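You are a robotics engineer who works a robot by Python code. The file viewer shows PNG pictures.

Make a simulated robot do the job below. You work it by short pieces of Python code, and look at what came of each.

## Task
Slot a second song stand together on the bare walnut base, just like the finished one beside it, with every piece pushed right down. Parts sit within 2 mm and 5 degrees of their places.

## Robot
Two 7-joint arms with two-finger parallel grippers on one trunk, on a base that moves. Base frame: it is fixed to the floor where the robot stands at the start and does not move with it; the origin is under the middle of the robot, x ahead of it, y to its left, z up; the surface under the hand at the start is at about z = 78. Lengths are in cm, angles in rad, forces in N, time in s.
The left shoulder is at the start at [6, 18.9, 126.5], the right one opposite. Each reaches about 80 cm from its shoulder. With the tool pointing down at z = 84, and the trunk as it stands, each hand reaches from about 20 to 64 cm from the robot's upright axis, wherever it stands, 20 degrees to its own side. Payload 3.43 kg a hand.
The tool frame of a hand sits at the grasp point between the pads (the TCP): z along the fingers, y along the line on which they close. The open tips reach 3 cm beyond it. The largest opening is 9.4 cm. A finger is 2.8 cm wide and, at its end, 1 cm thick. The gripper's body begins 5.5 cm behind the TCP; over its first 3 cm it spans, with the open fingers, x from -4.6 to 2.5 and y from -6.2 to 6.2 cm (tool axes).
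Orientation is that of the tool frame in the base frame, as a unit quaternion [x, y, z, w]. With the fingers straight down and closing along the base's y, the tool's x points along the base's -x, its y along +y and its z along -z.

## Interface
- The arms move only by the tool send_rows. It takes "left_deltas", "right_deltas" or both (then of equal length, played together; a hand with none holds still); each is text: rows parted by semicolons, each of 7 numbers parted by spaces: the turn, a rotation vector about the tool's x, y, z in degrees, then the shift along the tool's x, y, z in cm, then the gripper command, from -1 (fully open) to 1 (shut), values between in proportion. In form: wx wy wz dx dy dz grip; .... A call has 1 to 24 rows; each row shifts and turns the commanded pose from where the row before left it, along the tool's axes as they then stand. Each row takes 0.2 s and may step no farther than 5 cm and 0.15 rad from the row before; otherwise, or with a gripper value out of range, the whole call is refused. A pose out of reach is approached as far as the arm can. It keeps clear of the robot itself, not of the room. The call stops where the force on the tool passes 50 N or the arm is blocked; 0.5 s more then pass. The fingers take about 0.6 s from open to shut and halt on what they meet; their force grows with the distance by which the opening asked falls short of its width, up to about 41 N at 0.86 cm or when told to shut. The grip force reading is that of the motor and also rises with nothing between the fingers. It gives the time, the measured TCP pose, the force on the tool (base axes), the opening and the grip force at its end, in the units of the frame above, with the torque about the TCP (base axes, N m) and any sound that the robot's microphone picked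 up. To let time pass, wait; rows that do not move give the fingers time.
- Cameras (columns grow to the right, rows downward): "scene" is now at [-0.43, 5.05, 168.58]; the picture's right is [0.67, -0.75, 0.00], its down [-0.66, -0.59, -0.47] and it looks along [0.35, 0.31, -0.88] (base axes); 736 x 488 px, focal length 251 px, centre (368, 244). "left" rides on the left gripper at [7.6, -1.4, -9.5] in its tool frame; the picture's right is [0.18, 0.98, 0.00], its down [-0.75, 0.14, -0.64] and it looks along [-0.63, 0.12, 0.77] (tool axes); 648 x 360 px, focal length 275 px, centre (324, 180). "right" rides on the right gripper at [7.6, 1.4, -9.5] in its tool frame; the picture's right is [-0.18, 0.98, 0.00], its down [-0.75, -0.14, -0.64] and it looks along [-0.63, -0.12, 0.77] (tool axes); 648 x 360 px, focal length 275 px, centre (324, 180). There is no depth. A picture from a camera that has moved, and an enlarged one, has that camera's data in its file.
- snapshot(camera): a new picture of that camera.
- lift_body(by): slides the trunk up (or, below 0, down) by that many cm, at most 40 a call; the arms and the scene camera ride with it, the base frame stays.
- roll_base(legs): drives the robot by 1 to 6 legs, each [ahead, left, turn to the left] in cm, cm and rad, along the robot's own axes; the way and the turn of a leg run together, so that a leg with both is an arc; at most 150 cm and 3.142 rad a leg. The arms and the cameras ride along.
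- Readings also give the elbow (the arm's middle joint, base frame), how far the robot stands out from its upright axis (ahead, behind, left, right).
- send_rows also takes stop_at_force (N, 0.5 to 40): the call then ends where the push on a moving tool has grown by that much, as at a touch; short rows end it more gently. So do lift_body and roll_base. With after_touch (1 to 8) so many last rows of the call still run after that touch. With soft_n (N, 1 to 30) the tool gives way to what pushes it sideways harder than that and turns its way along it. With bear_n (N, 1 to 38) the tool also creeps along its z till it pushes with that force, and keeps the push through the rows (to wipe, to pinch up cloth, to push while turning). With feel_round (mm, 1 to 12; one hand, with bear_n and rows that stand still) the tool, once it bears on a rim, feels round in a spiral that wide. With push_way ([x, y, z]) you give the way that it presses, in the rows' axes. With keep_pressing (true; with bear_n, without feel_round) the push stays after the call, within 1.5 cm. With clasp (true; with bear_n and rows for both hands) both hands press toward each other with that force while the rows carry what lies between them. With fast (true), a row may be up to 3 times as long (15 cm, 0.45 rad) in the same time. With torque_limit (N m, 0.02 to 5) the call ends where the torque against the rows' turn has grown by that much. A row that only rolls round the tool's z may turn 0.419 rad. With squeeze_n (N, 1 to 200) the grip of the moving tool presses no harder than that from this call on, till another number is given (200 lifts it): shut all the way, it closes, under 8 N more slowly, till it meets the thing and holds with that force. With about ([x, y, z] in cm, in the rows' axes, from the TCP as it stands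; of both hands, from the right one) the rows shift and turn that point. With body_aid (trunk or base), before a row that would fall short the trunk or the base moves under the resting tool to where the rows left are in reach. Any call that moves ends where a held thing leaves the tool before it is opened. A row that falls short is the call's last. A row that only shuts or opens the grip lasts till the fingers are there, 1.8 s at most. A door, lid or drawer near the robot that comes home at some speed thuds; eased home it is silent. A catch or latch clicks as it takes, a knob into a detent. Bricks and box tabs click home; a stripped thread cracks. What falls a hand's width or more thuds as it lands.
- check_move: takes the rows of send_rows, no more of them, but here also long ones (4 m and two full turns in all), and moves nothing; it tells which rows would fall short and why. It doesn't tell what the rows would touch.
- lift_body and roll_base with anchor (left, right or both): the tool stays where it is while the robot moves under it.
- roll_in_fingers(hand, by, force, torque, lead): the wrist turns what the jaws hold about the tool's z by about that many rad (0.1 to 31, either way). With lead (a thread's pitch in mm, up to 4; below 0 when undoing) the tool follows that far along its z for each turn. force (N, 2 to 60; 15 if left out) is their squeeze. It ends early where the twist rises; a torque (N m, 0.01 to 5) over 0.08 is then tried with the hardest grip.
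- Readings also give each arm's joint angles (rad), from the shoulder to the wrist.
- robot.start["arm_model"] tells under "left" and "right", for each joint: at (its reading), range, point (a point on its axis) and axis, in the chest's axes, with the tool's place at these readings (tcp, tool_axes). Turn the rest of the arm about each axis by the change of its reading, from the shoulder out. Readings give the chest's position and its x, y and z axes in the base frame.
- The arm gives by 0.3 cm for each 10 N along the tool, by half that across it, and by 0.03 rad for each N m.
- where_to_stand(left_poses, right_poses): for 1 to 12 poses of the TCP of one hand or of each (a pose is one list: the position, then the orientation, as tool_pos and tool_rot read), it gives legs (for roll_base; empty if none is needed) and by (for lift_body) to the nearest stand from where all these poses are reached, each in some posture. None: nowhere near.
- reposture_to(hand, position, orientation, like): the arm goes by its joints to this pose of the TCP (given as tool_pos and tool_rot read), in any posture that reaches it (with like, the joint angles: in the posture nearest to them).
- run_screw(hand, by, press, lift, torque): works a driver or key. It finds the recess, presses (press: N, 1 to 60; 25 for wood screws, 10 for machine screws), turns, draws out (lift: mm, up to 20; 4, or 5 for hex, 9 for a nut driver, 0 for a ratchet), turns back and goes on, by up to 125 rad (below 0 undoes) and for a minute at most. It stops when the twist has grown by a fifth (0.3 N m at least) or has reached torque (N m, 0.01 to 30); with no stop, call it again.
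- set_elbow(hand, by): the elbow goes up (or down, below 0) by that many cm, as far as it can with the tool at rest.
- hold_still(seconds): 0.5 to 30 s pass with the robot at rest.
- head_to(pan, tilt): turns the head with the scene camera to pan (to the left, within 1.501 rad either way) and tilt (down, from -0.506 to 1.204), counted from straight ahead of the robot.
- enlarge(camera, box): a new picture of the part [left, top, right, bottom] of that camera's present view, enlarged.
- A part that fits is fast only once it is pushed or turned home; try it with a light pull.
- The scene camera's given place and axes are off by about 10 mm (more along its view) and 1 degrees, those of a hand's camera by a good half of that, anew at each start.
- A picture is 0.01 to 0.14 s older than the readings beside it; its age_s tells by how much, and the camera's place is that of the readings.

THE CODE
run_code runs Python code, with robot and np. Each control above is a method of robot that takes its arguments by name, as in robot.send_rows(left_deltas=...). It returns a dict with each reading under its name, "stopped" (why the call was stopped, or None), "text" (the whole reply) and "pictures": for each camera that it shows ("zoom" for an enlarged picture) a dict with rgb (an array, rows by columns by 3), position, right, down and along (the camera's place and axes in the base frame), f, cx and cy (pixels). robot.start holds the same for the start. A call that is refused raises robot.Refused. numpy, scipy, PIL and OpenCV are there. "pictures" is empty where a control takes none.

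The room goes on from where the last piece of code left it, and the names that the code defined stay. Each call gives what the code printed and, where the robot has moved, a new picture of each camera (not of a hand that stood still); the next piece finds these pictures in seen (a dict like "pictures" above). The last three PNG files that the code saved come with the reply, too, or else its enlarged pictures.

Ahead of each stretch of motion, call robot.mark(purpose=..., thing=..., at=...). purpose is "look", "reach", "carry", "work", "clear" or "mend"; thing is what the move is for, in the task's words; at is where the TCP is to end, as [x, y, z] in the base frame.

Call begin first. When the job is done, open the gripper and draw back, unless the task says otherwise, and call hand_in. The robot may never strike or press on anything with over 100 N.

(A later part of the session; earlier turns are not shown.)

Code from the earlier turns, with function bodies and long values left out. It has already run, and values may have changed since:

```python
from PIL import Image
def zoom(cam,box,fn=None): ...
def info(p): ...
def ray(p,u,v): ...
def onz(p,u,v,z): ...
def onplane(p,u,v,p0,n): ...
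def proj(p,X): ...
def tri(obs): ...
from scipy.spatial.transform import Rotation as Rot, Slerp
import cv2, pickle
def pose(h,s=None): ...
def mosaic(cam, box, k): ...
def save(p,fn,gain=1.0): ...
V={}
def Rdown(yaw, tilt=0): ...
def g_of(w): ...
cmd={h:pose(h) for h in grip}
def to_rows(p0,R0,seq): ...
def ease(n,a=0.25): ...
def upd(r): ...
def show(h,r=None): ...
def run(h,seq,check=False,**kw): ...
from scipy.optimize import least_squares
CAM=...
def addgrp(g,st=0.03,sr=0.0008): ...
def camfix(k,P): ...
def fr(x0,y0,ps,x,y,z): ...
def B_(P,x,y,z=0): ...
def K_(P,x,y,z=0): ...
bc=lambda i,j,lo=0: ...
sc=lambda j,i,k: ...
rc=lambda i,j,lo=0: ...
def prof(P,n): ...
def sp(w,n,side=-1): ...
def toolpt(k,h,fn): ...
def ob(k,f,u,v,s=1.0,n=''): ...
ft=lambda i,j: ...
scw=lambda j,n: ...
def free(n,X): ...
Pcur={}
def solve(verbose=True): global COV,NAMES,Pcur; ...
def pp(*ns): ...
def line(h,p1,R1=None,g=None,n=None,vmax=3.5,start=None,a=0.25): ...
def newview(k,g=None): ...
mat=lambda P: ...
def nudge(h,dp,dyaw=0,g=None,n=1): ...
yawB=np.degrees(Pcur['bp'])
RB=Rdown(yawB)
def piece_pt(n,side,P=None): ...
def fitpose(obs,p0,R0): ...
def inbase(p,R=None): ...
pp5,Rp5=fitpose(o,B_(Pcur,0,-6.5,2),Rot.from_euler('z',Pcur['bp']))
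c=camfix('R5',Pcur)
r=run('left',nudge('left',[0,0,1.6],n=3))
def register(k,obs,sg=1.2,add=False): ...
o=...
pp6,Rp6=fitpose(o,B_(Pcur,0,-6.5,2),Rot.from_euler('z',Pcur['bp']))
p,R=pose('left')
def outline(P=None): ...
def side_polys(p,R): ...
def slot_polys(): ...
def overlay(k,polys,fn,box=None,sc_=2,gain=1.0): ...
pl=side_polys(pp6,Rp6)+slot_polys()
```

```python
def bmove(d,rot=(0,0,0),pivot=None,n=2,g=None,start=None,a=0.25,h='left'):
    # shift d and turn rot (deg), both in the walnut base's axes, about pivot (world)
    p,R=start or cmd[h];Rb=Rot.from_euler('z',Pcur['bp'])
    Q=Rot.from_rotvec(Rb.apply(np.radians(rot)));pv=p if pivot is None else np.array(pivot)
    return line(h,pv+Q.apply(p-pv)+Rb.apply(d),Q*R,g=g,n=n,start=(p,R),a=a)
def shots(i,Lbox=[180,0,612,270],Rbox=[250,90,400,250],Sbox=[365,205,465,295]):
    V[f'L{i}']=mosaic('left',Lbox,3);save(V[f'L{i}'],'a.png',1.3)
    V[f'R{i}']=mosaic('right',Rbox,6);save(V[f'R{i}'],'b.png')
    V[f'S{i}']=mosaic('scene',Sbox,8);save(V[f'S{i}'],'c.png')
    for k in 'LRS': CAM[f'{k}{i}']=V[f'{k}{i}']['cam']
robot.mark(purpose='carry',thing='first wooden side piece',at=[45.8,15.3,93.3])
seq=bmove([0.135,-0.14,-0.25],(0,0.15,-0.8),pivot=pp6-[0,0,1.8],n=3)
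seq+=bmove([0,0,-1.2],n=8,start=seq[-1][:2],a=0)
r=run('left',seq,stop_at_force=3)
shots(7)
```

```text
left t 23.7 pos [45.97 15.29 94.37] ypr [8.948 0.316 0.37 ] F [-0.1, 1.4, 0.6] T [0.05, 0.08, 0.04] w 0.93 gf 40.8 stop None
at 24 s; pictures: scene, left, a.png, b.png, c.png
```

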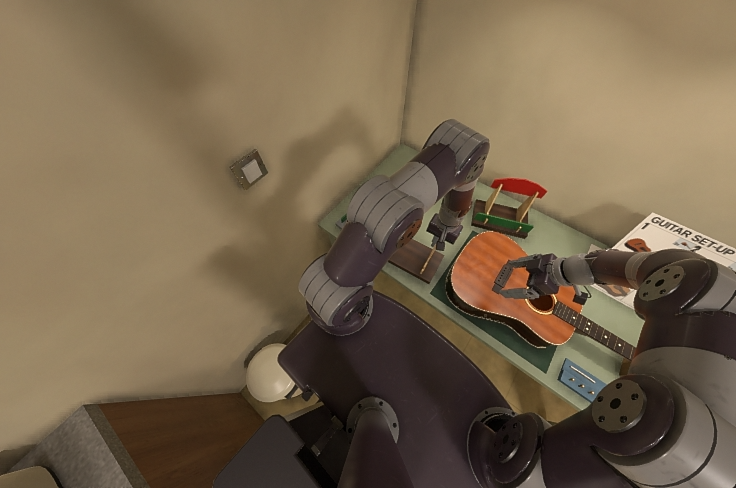

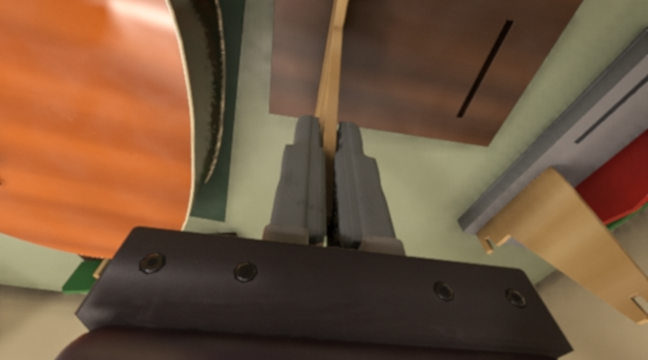

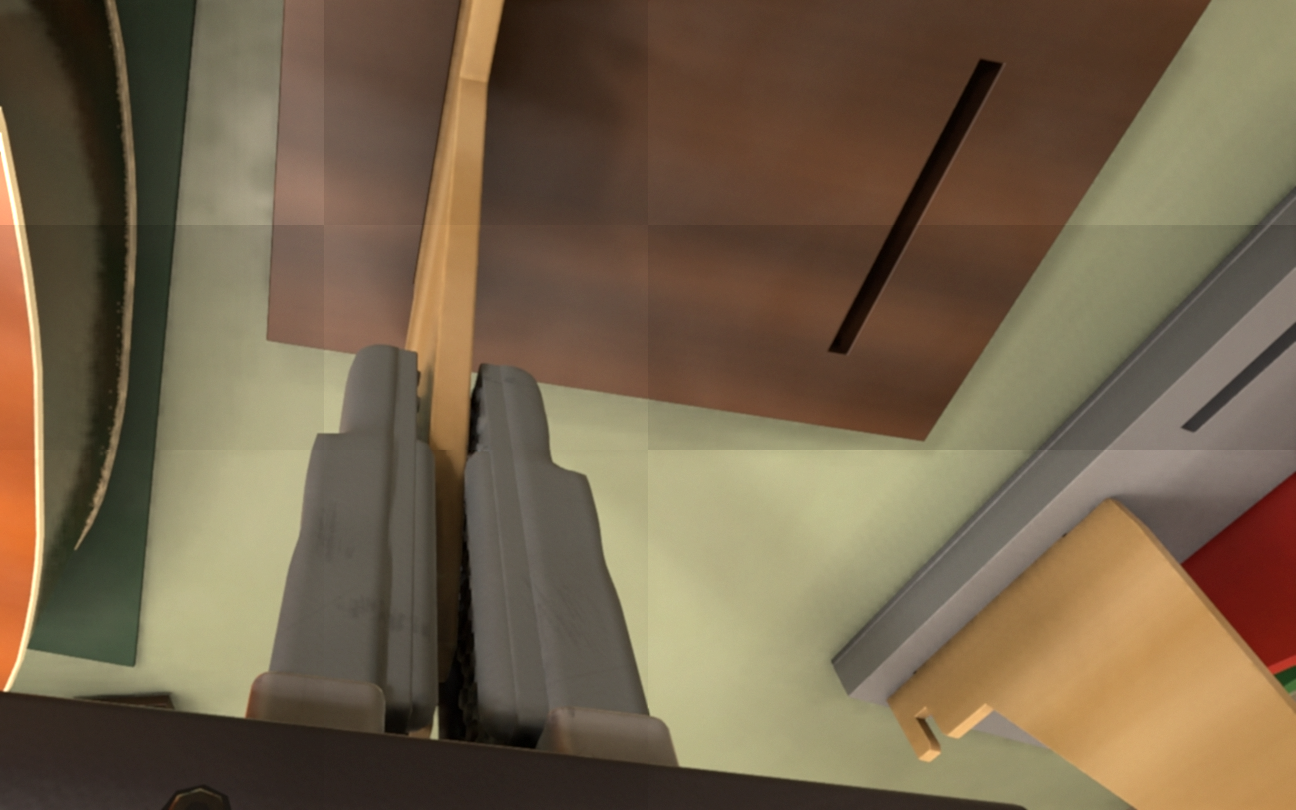

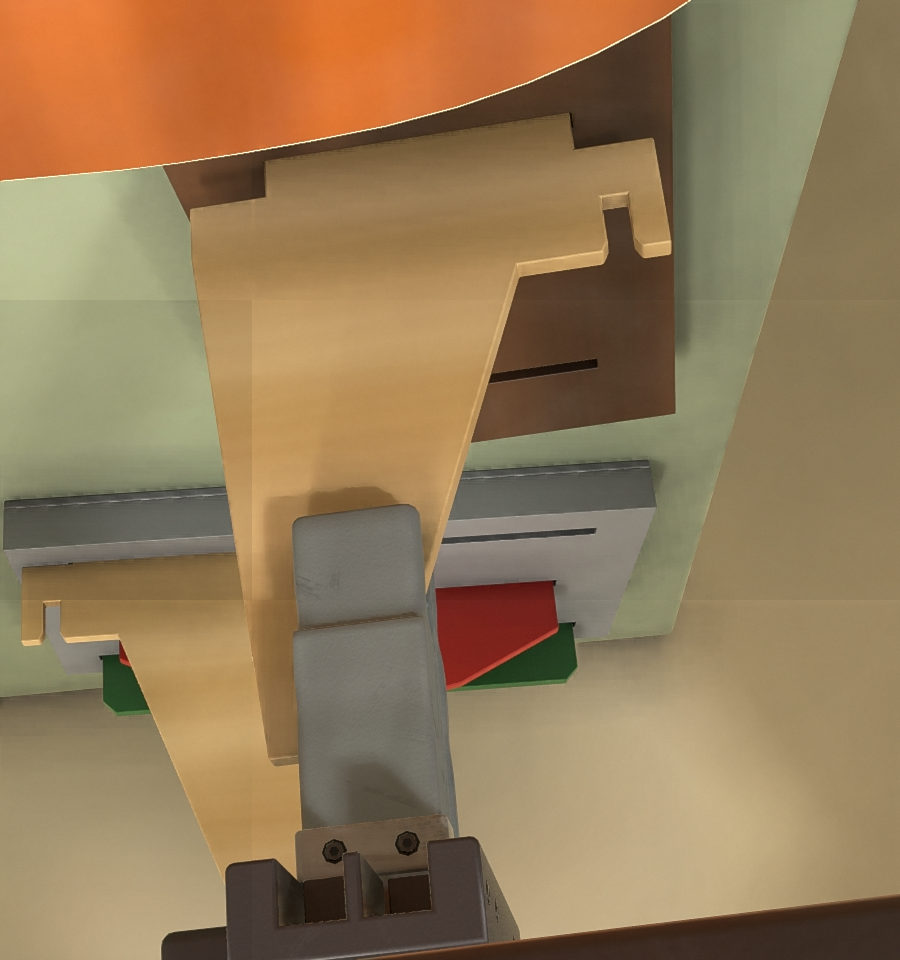

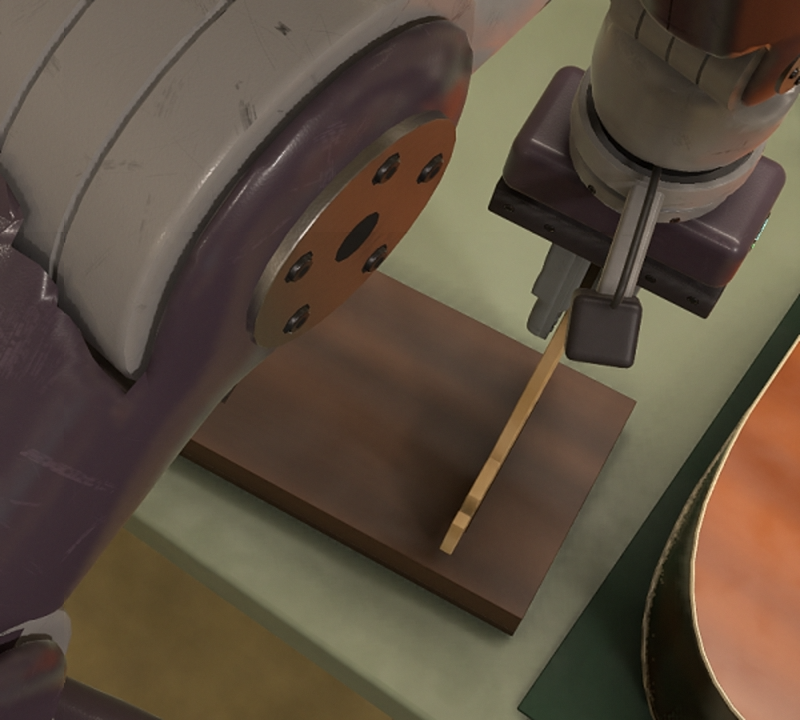

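```python
robot.mark(purpose='work',thing='first wooden side piece',at=[45.9,15.3,93.25])
r=run('left',bmove([-0.03,0.03,-1.9],n=10,a=0),stop_at_force=22)
print([l for l in r['text'].split('\n') if 'sound' in l or 'stop' in l or 'heard' in l])
shots(8)
```

```text
left t 25.9 pos [46.   15.36 93.27] ypr [ 9.175 -0.343 -0.027] F [-4.1, 0.8, 20.3] T [0.07, -0.04, 0.03] w 0.94 gf 40.6 stop None
[]
at 26 s; pictures: scene, left, a.png, b.png, c.png
```

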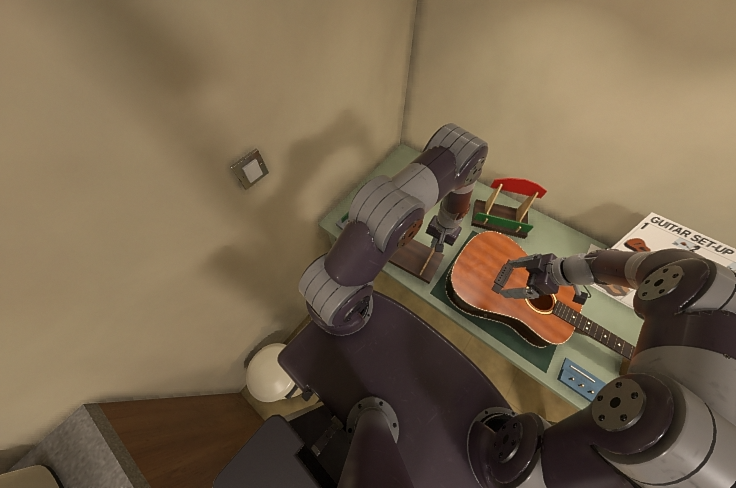

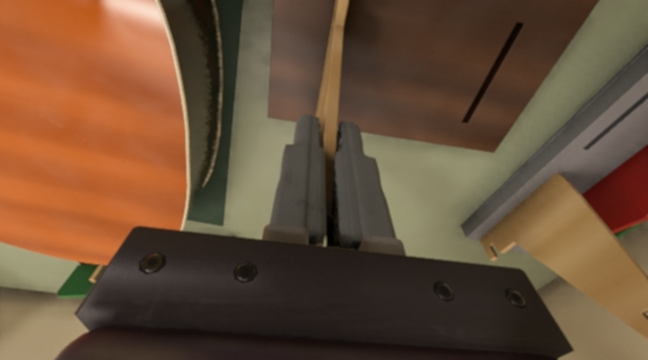

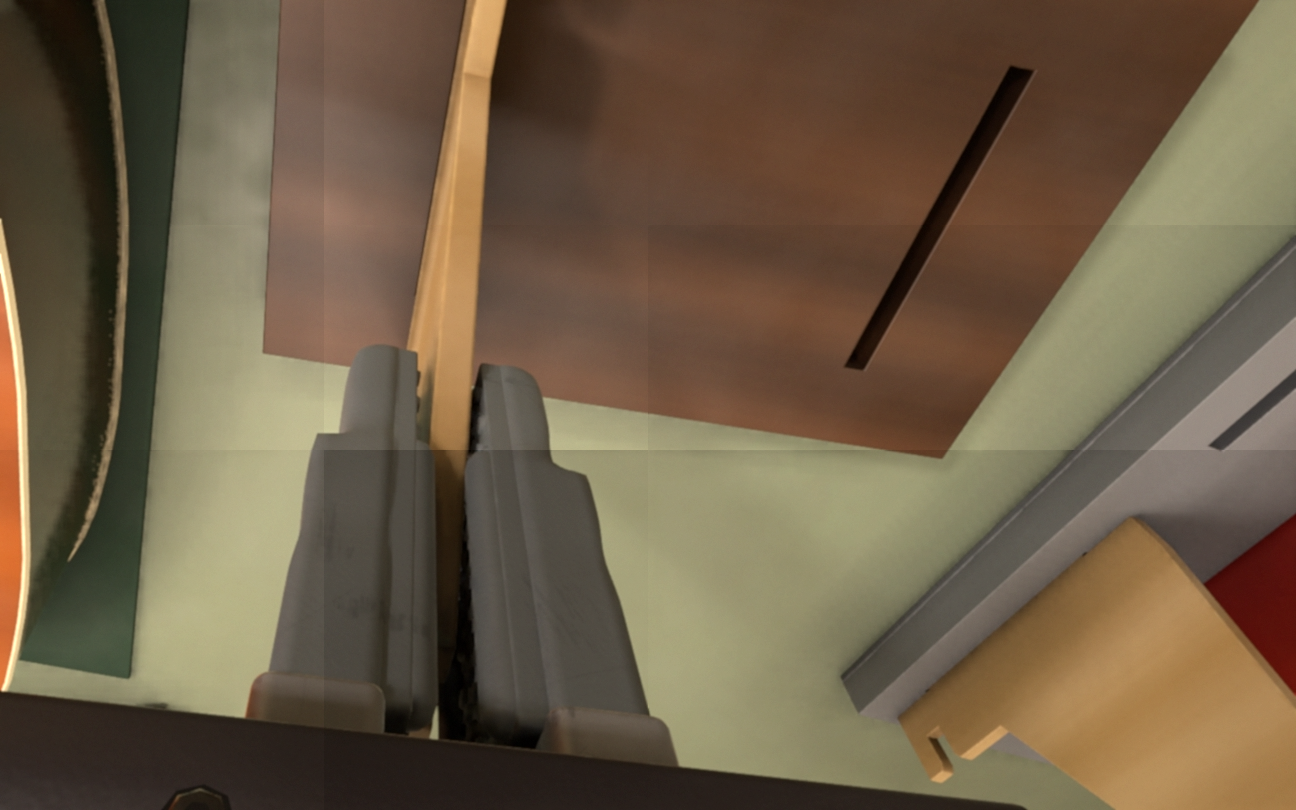

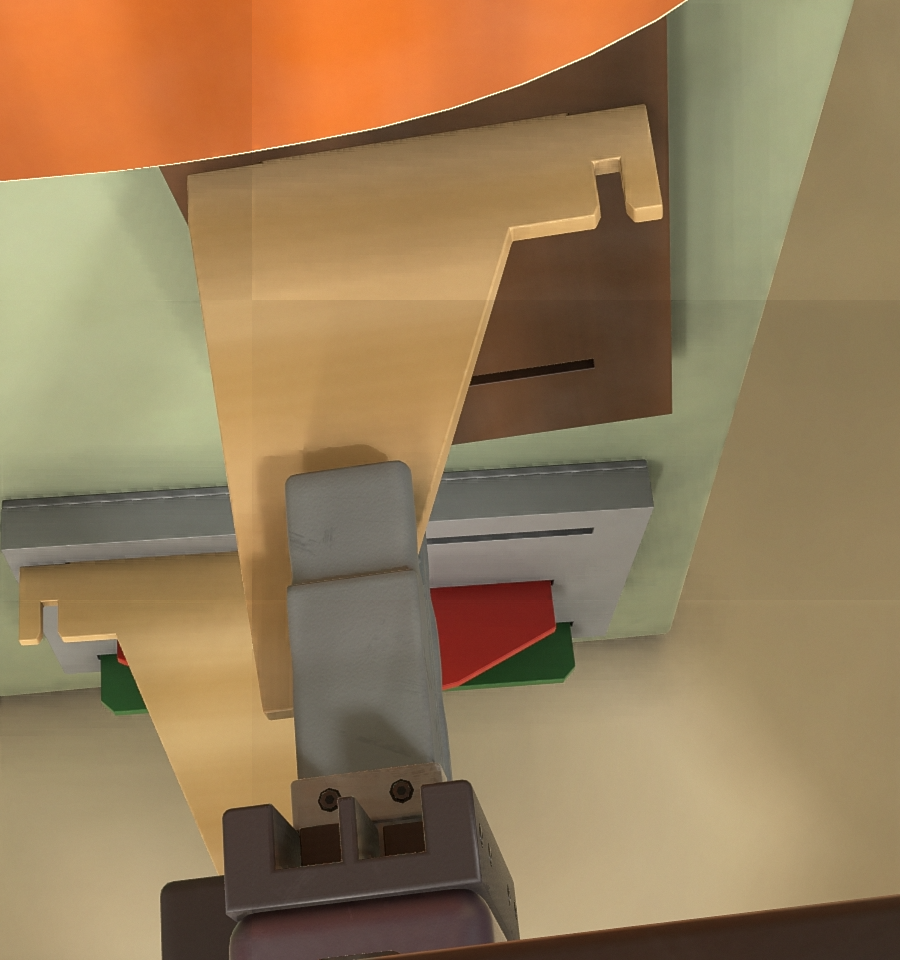

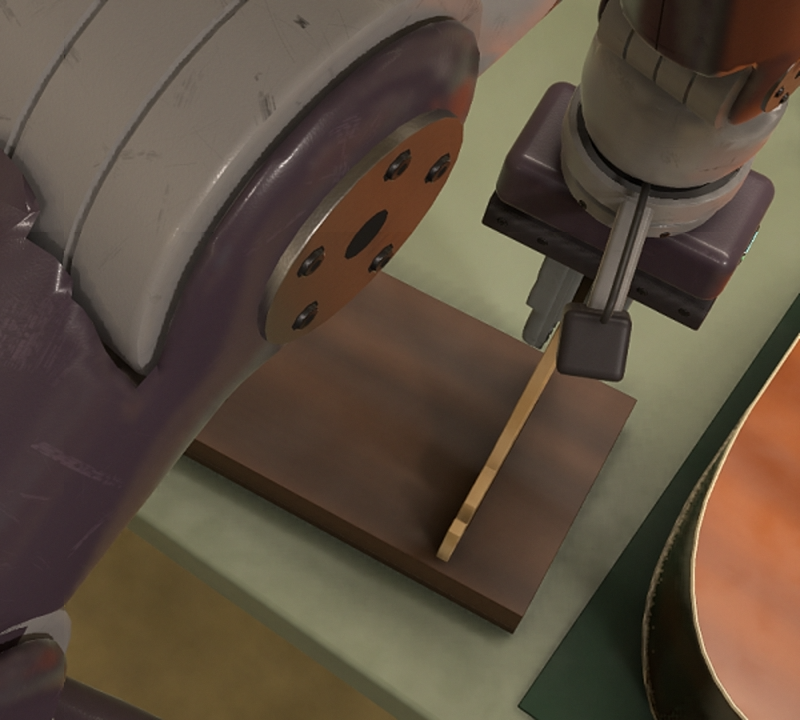

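```python
print(r['text'])
a=zoom('right',[276,108,312,128],'a.png');b=zoom('right',[330,100,366,120],'b.png')
register('R8',[(bc(-1,1),672,413.5),(sc(1,-1,-1),594,358.5),(rc(-1,-1),653,506),(rc(-1,-1,1),646,460)])
overlay('R8',side_polys(B_(Pcur,0.015,-Pcur['s'],0),Rot.from_euler('z',Pcur['bp']))[:1]+slot_polys(),'c.png',(170,80,700,400),3)
```

```text
clock: 25.9
left_tool_pos: [46.0, 15.36, 93.27]
left_tool_rot: [-0.08, 0.997, 0.0, 0.003]
left_ft_force: [-4.1, 0.8, 20.3]
left_torque: [0.07, -0.04, 0.03]
left_grip_width: 0.94
left_gripper_force: 40.6
left_joint angles: [-0.091, 0.829, 0.468, 1.511, -0.003, 0.33, 0.253]
left_elbow: [33.66, 16.37, 138.24]
right_tool_pos: [45.8, -9.19, 101.98]
right_tool_rot: [0.755, -0.613, -0.181, -0.147]
right_ft_force: [0.2, 0.0, -0.3]
right_torque: [0.0, -0.02, -0.02]
right_grip_width: 9.4
right_gripper_force: 0.0
right_joint angles: [-0.016, 0.463, 0.908, 1.164, 0.654, 0.822, -2.265]
right_elbow: [29.32, -18.5, 140.77]
left joints allow a turn about the tool's z of: [3.142, -2.618]
trunk travel left (down, up): [-83.7, 15.3]
robot x, y, heading: [0.43, 0.21, -0.001]
stands out: [53.0, 26.4, 26.2, 26.2]
chest position: [-0.09, -0.17, 126.55]
chest axes: [[1.0, 0.0001, 0.0001], [-0.0001, 1.0, 0.0006], [-0.0001, -0.0006, 1.0]]
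head pan, tilt: [0.728, 1.075]
R8 shift [-0.038  0.015  0.002 -0.001 -0.001  0.   ] rms 0.5197360923468918
at 26 s; pictures: a.png, b.png, c.png
```

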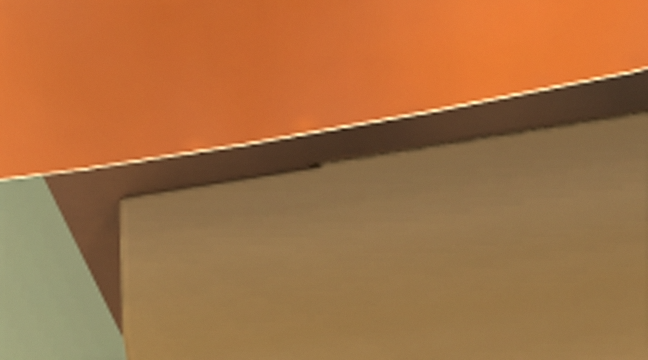

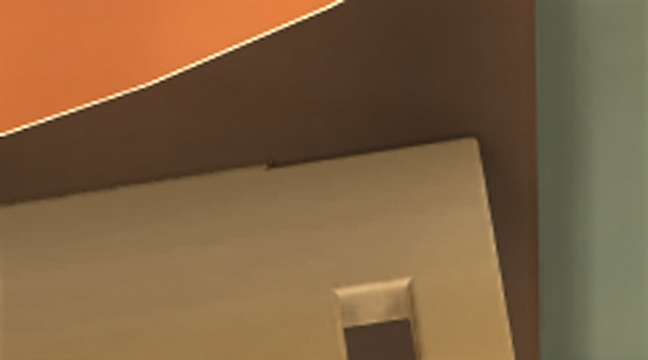

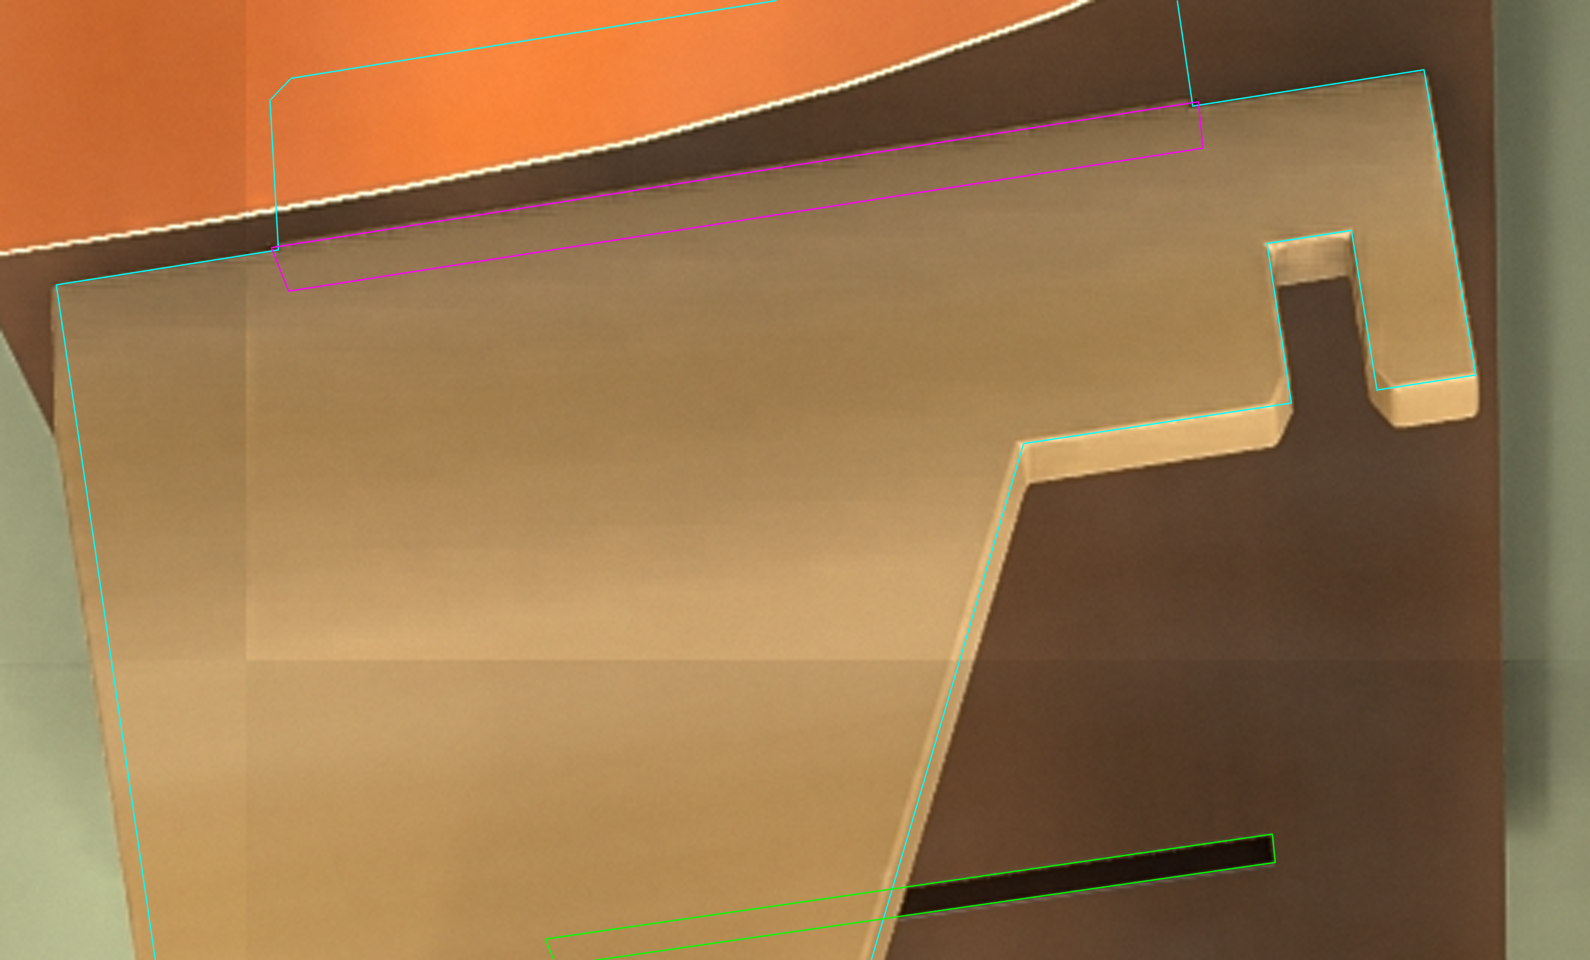

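```python
seq=bmove([0,0,0.95],n=4);seq+=[seq[-1]]*3
r=run('left',seq);print(cmd['left'][0])
V['R9']=mosaic('right',[250,90,400,250],6);save(V['R9'],'a.png')
```

```text
left t 27.7 pos [45.98 15.31 93.32] ypr [9.061 0.219 0.132] F [1.4, 0.2, -0.2] T [-0.01, -0.13, 0.05] w 0.93 gf 41.0 stop None
[46.057 15.34  93.402]
at 28 s; pictures: scene, a.png
```

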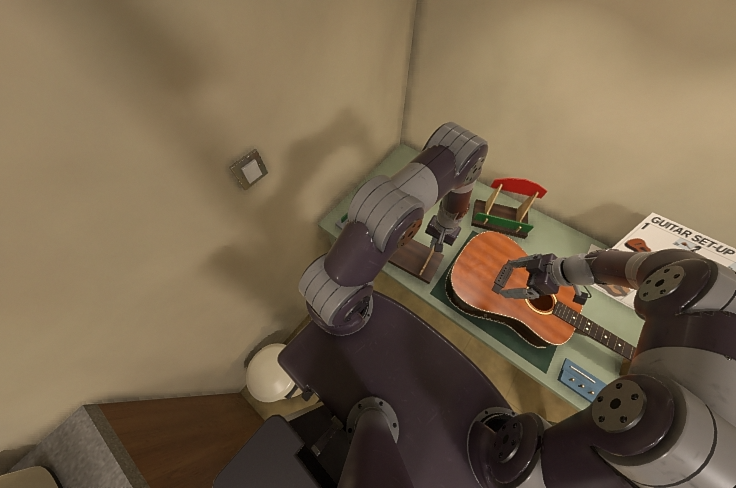

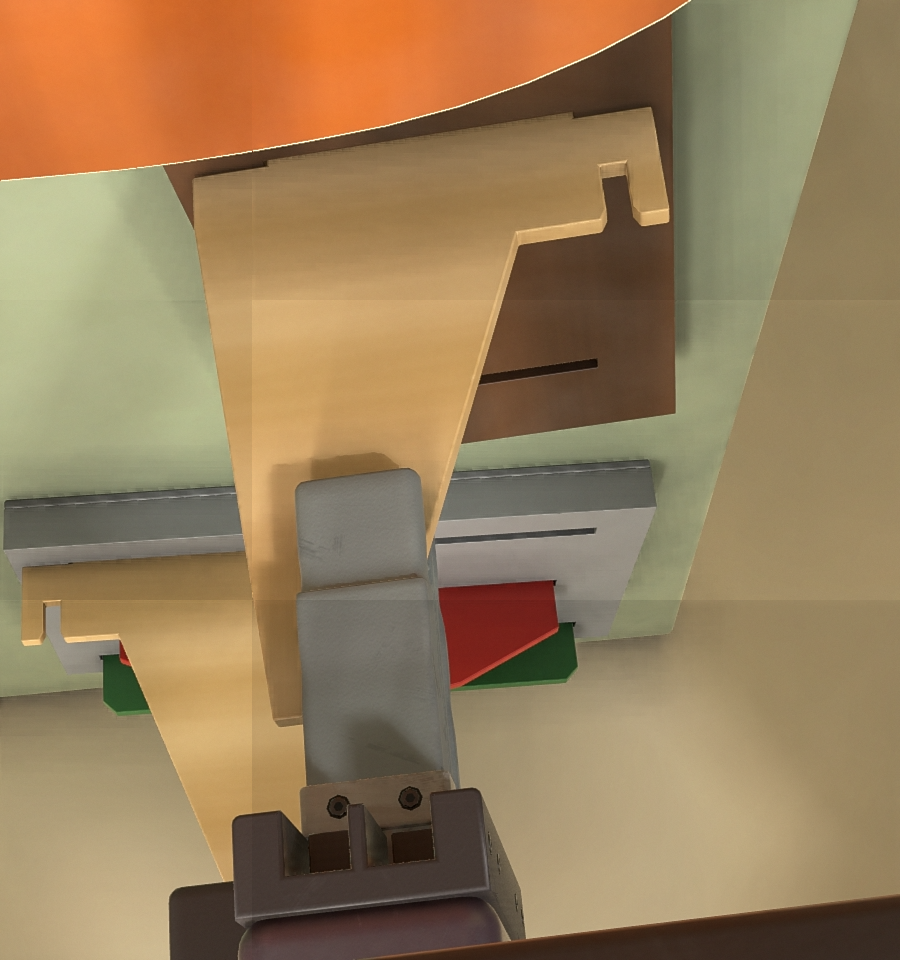

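```python
r=run('left',bmove([0,0,-0.5],n=3))
robot.mark(purpose='clear',thing='first wooden side piece',at=[46.0,15.3,100.3])
p,R=cmd['left'];seq=[(p,R,g_of(4.0))]
seq+=line('left',[p[0],p[1],100.3],g=g_of(4.0),n=5)
r=run('left',seq)
UG=2.9
gb=K_(Pcur,Pcur['xb']-UG,Pcur['ys'],10.4);print(gb)
robot.mark(purpose='reach',thing='second wooden side piece',at=gb.round(1).tolist())
def yaw_of(R): return (R*Rot.from_quat([0,1,0,0]).inv()).as_euler('ZYX',degrees=True)[0]
p0,R0=cmd['left'];p1=np.array([gb[0],gb[1],99.8]);y0=yaw_of(R0)
seq=[(p0+(p1-p0)*q+[0,0,0.8*np.sin(np.pi*s)],Rdown(y0+(180-y0)*s),g_of(4.0)) for s,q in zip(ease(24,0.15),ease(24,0.3))]
c=run('left',seq,check=True);print(c['text'])
if c['text']=='every row is in reach':
    r=run('left',seq)
    r=run('left',line('left',gb,Rdown(180),n=6))
shots(10,Lbox=[120,0,552,270],Rbox=[230,90,400,255],Sbox=[345,175,465,295])
```

```text
left t 28.5 pos [45.92 15.31 93.23] ypr [9.061 0.087 0.352] F [-1.2, 1.5, 13.1] T [0.04, -0.03, 0.06] w 0.93 gf 41.1 stop None
left t 30.8 pos [ 45.83  15.42 100.4 ] ypr [9.061 0.    0.   ] F [-0.4, -0.1, 0.1] T [0.01, -0.02, -0.02] w 4.01 gf 0.1 stop None
[50.234 42.059 90.798]
every row is in reach
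left t 36.7 pos [ 50.23  41.88 100.02] ypr [179.771  -0.229   0.   ] F [0.0, -0.7, -0.2] T [-0.03, 0.0, 0.0] w 4.01 gf 0.1 stop None
left t 38.3 pos [50.18 42.09 91.05] ypr [179.771  -0.229   0.115] F [0.2, 0.1, -0.5] T [-0.02, 0.05, 0.02] w 4.01 gf 0.1 stop None
at 38 s; pictures: scene, left, a.png, b.png, c.png
```

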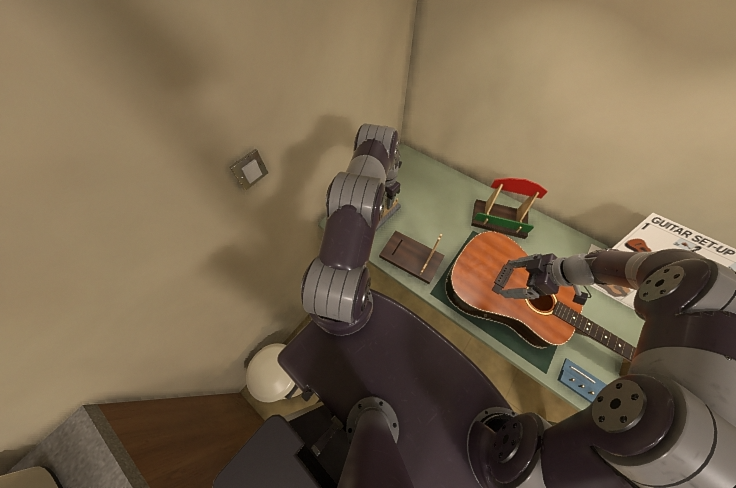

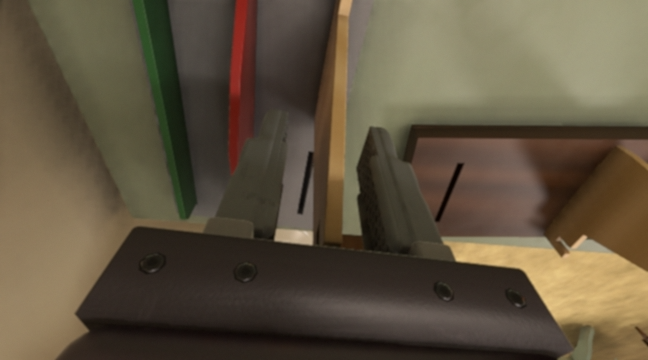

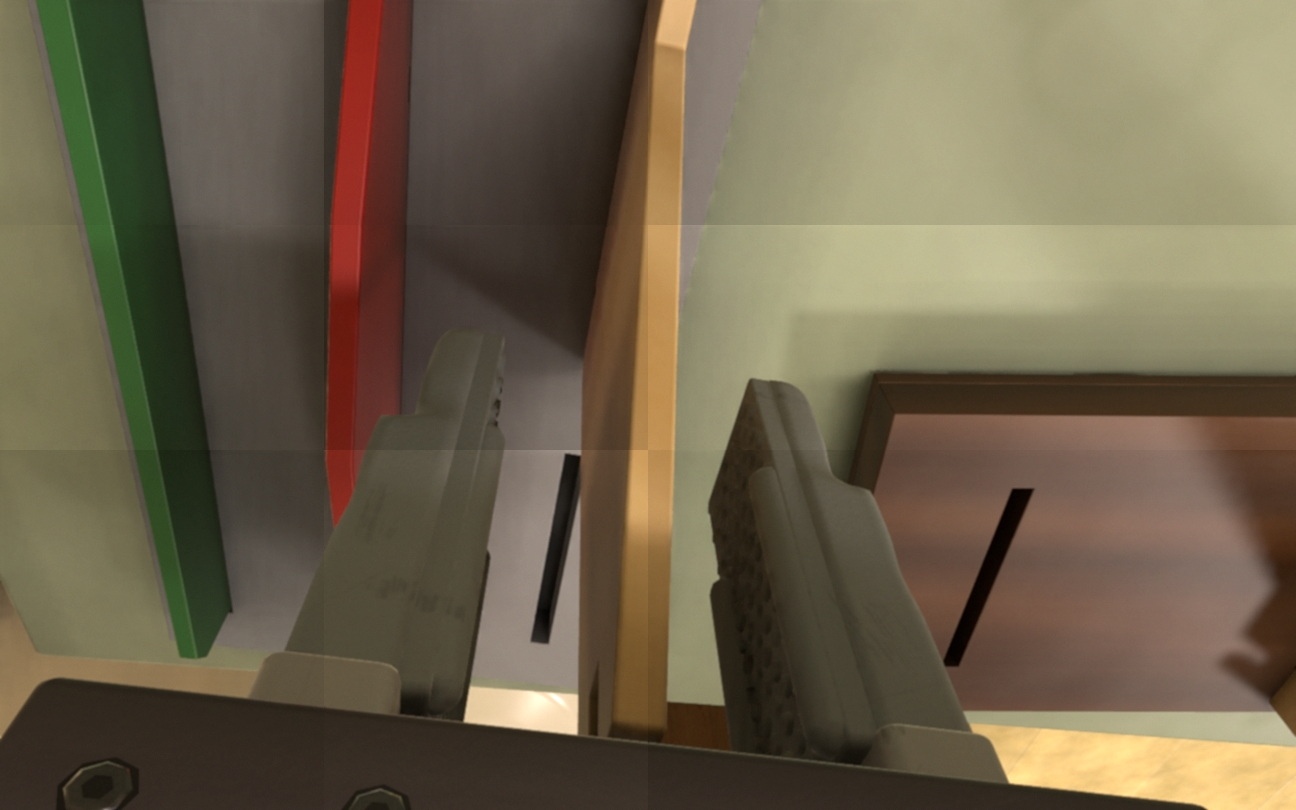

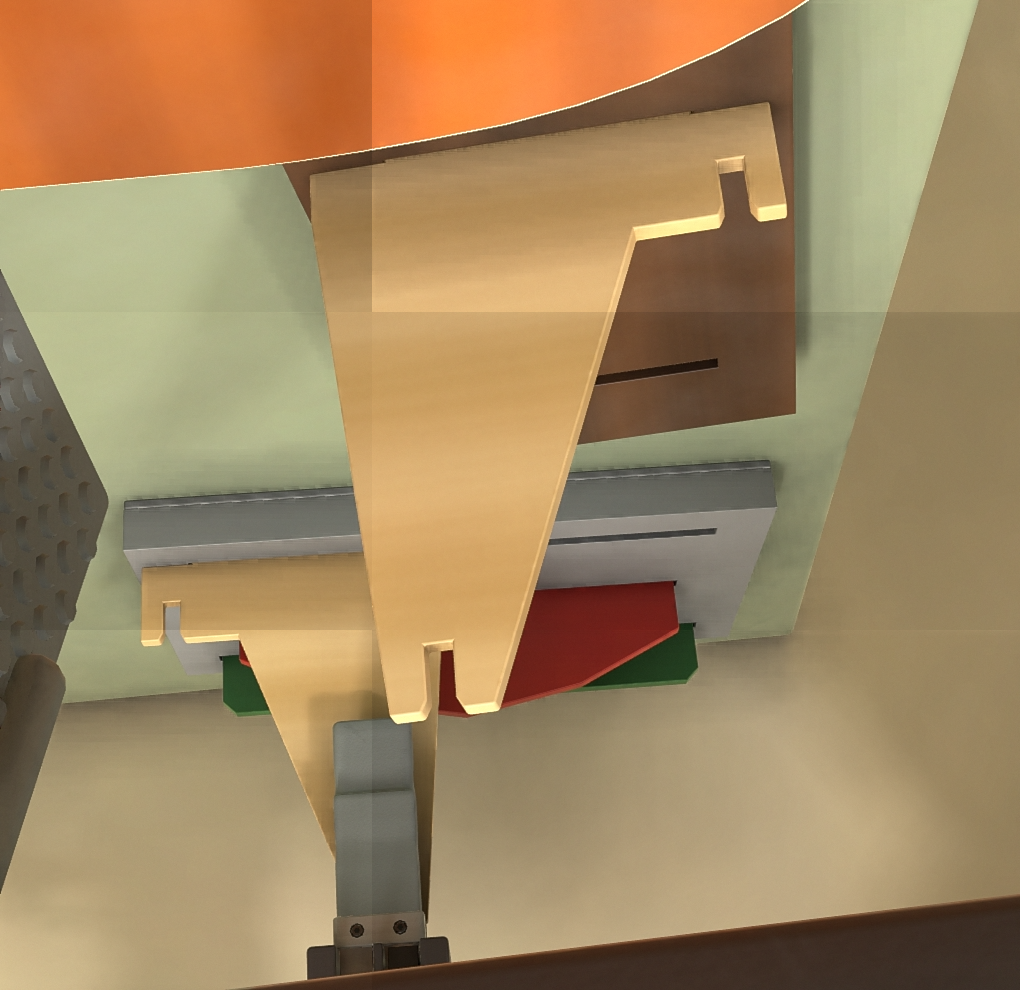

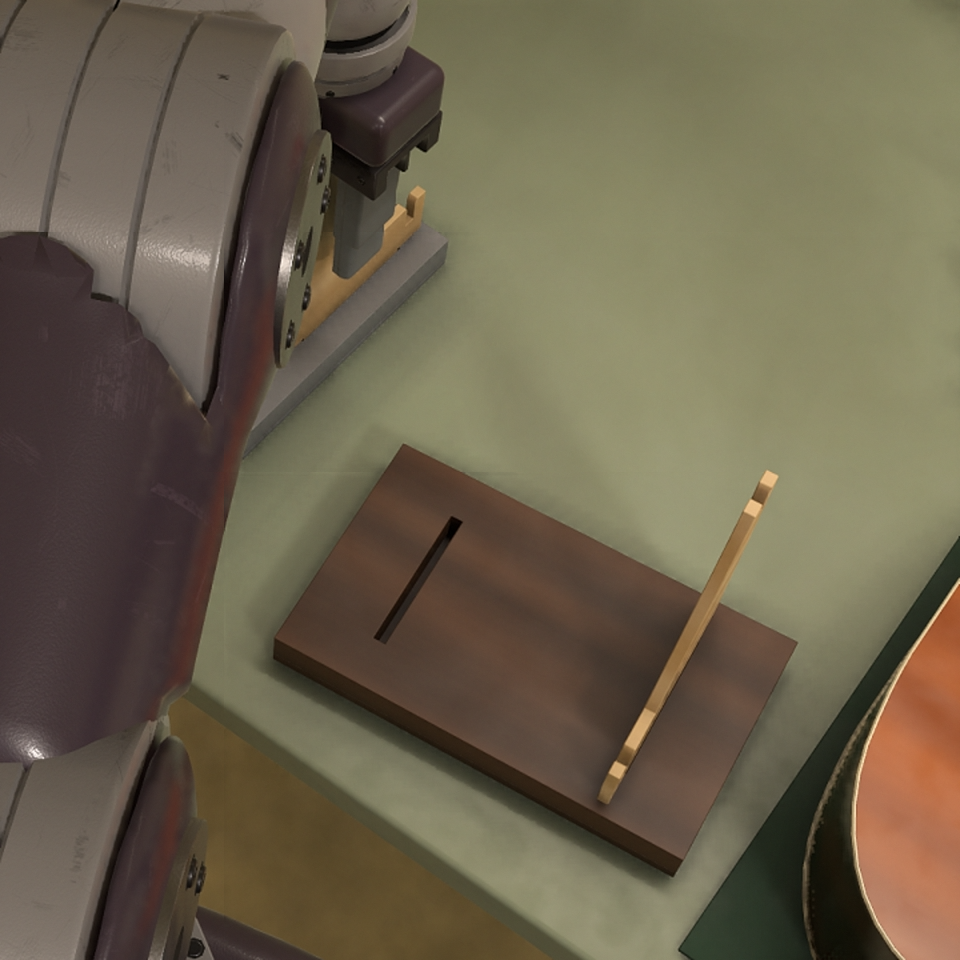

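```python
register('L10',[(bc(1,1),895,414),(sc(1,1,1),1013,488.5),(sc(1,1,-1),1034,489),(sc(1,-1,-1),959,666),(sp('b','P6',1),656,42),(sp('b','P6',-1),686,48)],add=True)
c=camfix('L10',{k:v for k,v in Pcur.items() if not k.startswith('L10_')})
p,R=pose('left')
X=(onz(c,656,42,Pcur['rz']+Pcur['h'])+onz(c,686,48,Pcur['rz']+Pcur['h']))/2;print(X,R.inv().apply(X-p))
dy=float(np.clip(-R.inv().apply(X-p)[1],-0.2,0.2))
seq=nudge('left',[0,dy,-0.1],g=g_of(1.6),n=2);seq+=[(seq[-1][0],seq[-1][1],1.0)]*2
r=run('left',seq)
pg,Rg=pose('left');held=Rg.inv().apply(K_(Pcur,Pcur['xb'],Pcur['ys'],0)-pg);print('held',held)
t1=B_(Pcur,0.015,Pcur['s'],0)-RB.apply(held*[1,0,1]);print(t1)
V['L11']=mosaic('left',[216,0,432,270],3)
robot.mark(purpose='carry',thing='second wooden side piece',at=t1.round(1).tolist())
r=run('left',nudge('left',[0,0,4.5],n=7))
V['L12']=mosaic('left',[216,0,432,270],3)
Image.fromarray(np.hstack([V['L11']['rgb'],V['L12']['rgb']])).save('a.png')
V['R12']=mosaic('right',[230,150,400,255],6);save(V['R12'],'b.png')
```

```text
L10 shift [ 0.028  0.059 -0.006 -0.001  0.002 -0.001] rms 0.8887188226096809
[55.398 42.1   83.512] [ 5.248 -0.046  7.517]
left t 39.6 pos [50.15 41.96 90.84] ypr [179.656  -0.     -0.115] F [-1.0, 0.0, 0.3] T [-0.04, -0.02, 0.02] w 0.96 gf 41.4 stop None
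held [ 2.984 -0.097 10.442]
[44.547 28.431 91.168]
left t 41.5 pos [50.14 41.99 95.38] ypr [179.885  -0.     -0.344] F [-0.2, 1.2, -0.3] T [-0.03, 0.02, 0.01] w 0.96 gf 41.0 stop None
at 41 s; pictures: scene, left, a.png, b.png
```

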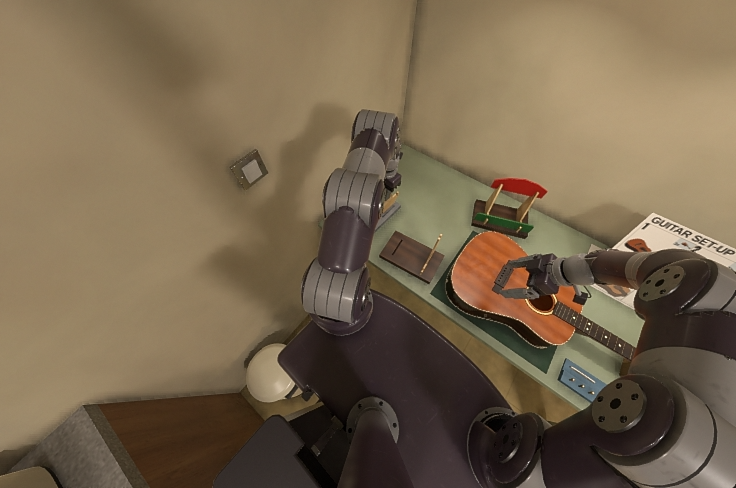

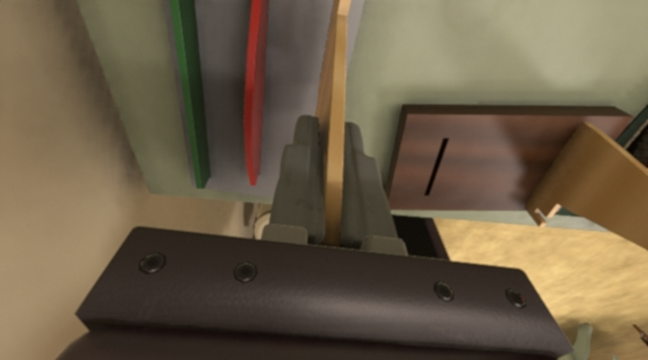

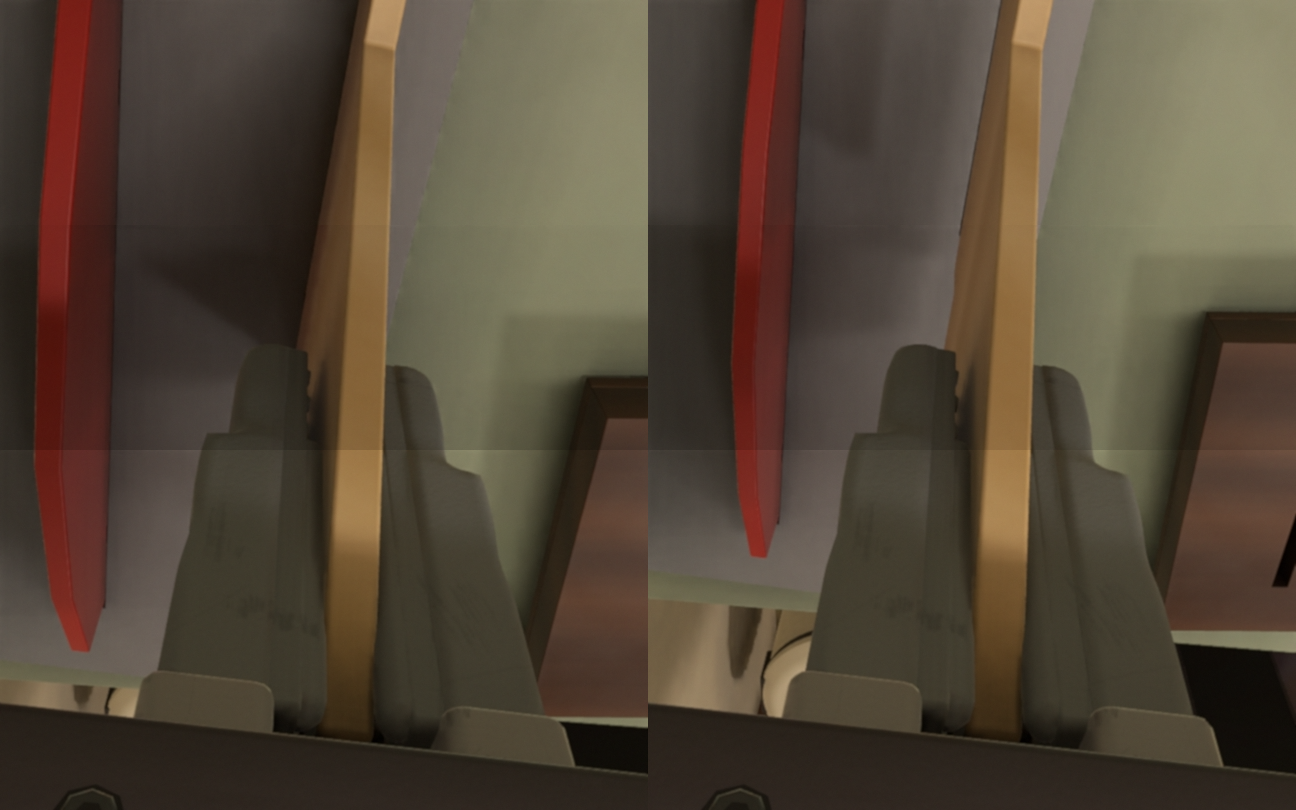

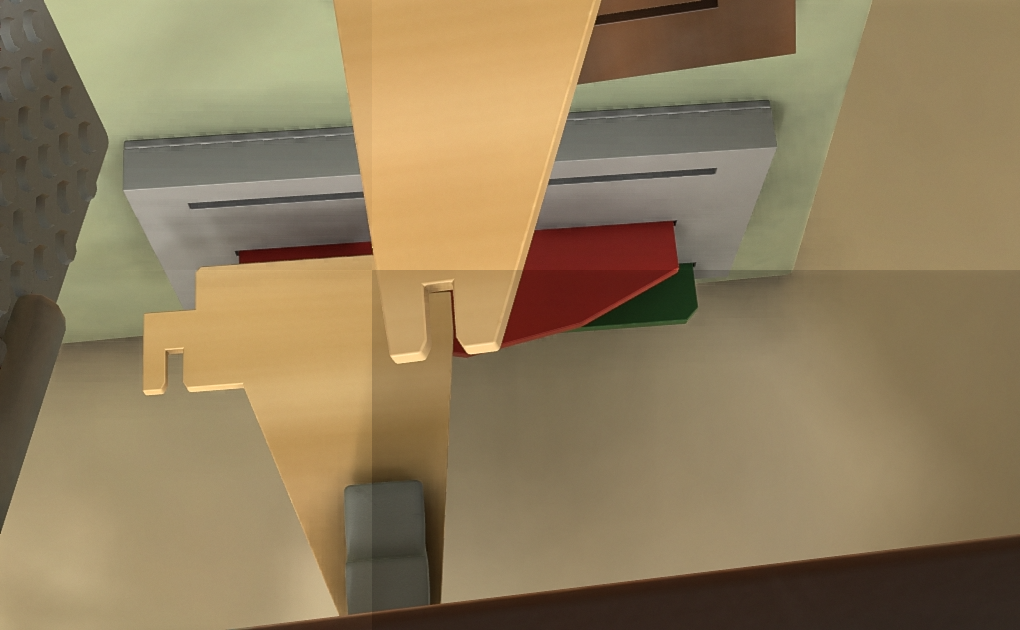

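```python
p0,R0=cmd['left'];p1=np.array([t1[0]+0.08,t1[1],p0[2]])
seq=[(p0+(p1-p0)*q,Rdown(180+(yawB-180)*s),1.0) for s,q in zip(ease(24,0.15),ease(24,0.3))]
r=run('left',seq);print(cmd['left'][0])
shots(13,Lbox=[30,0,462,270],Rbox=[230,90,400,255],Sbox=[365,205,465,295])
```

```text
left t 46.6 pos [44.44 28.36 95.25] ypr [ 9.984  0.238 -0.094] F [-0.3, 1.0, -1.1] T [0.0, 0.02, 0.01] w 0.96 gf 40.7 stop None
[44.627 28.431 95.198]
at 47 s; pictures: scene, left, a.png, b.png, c.png
```

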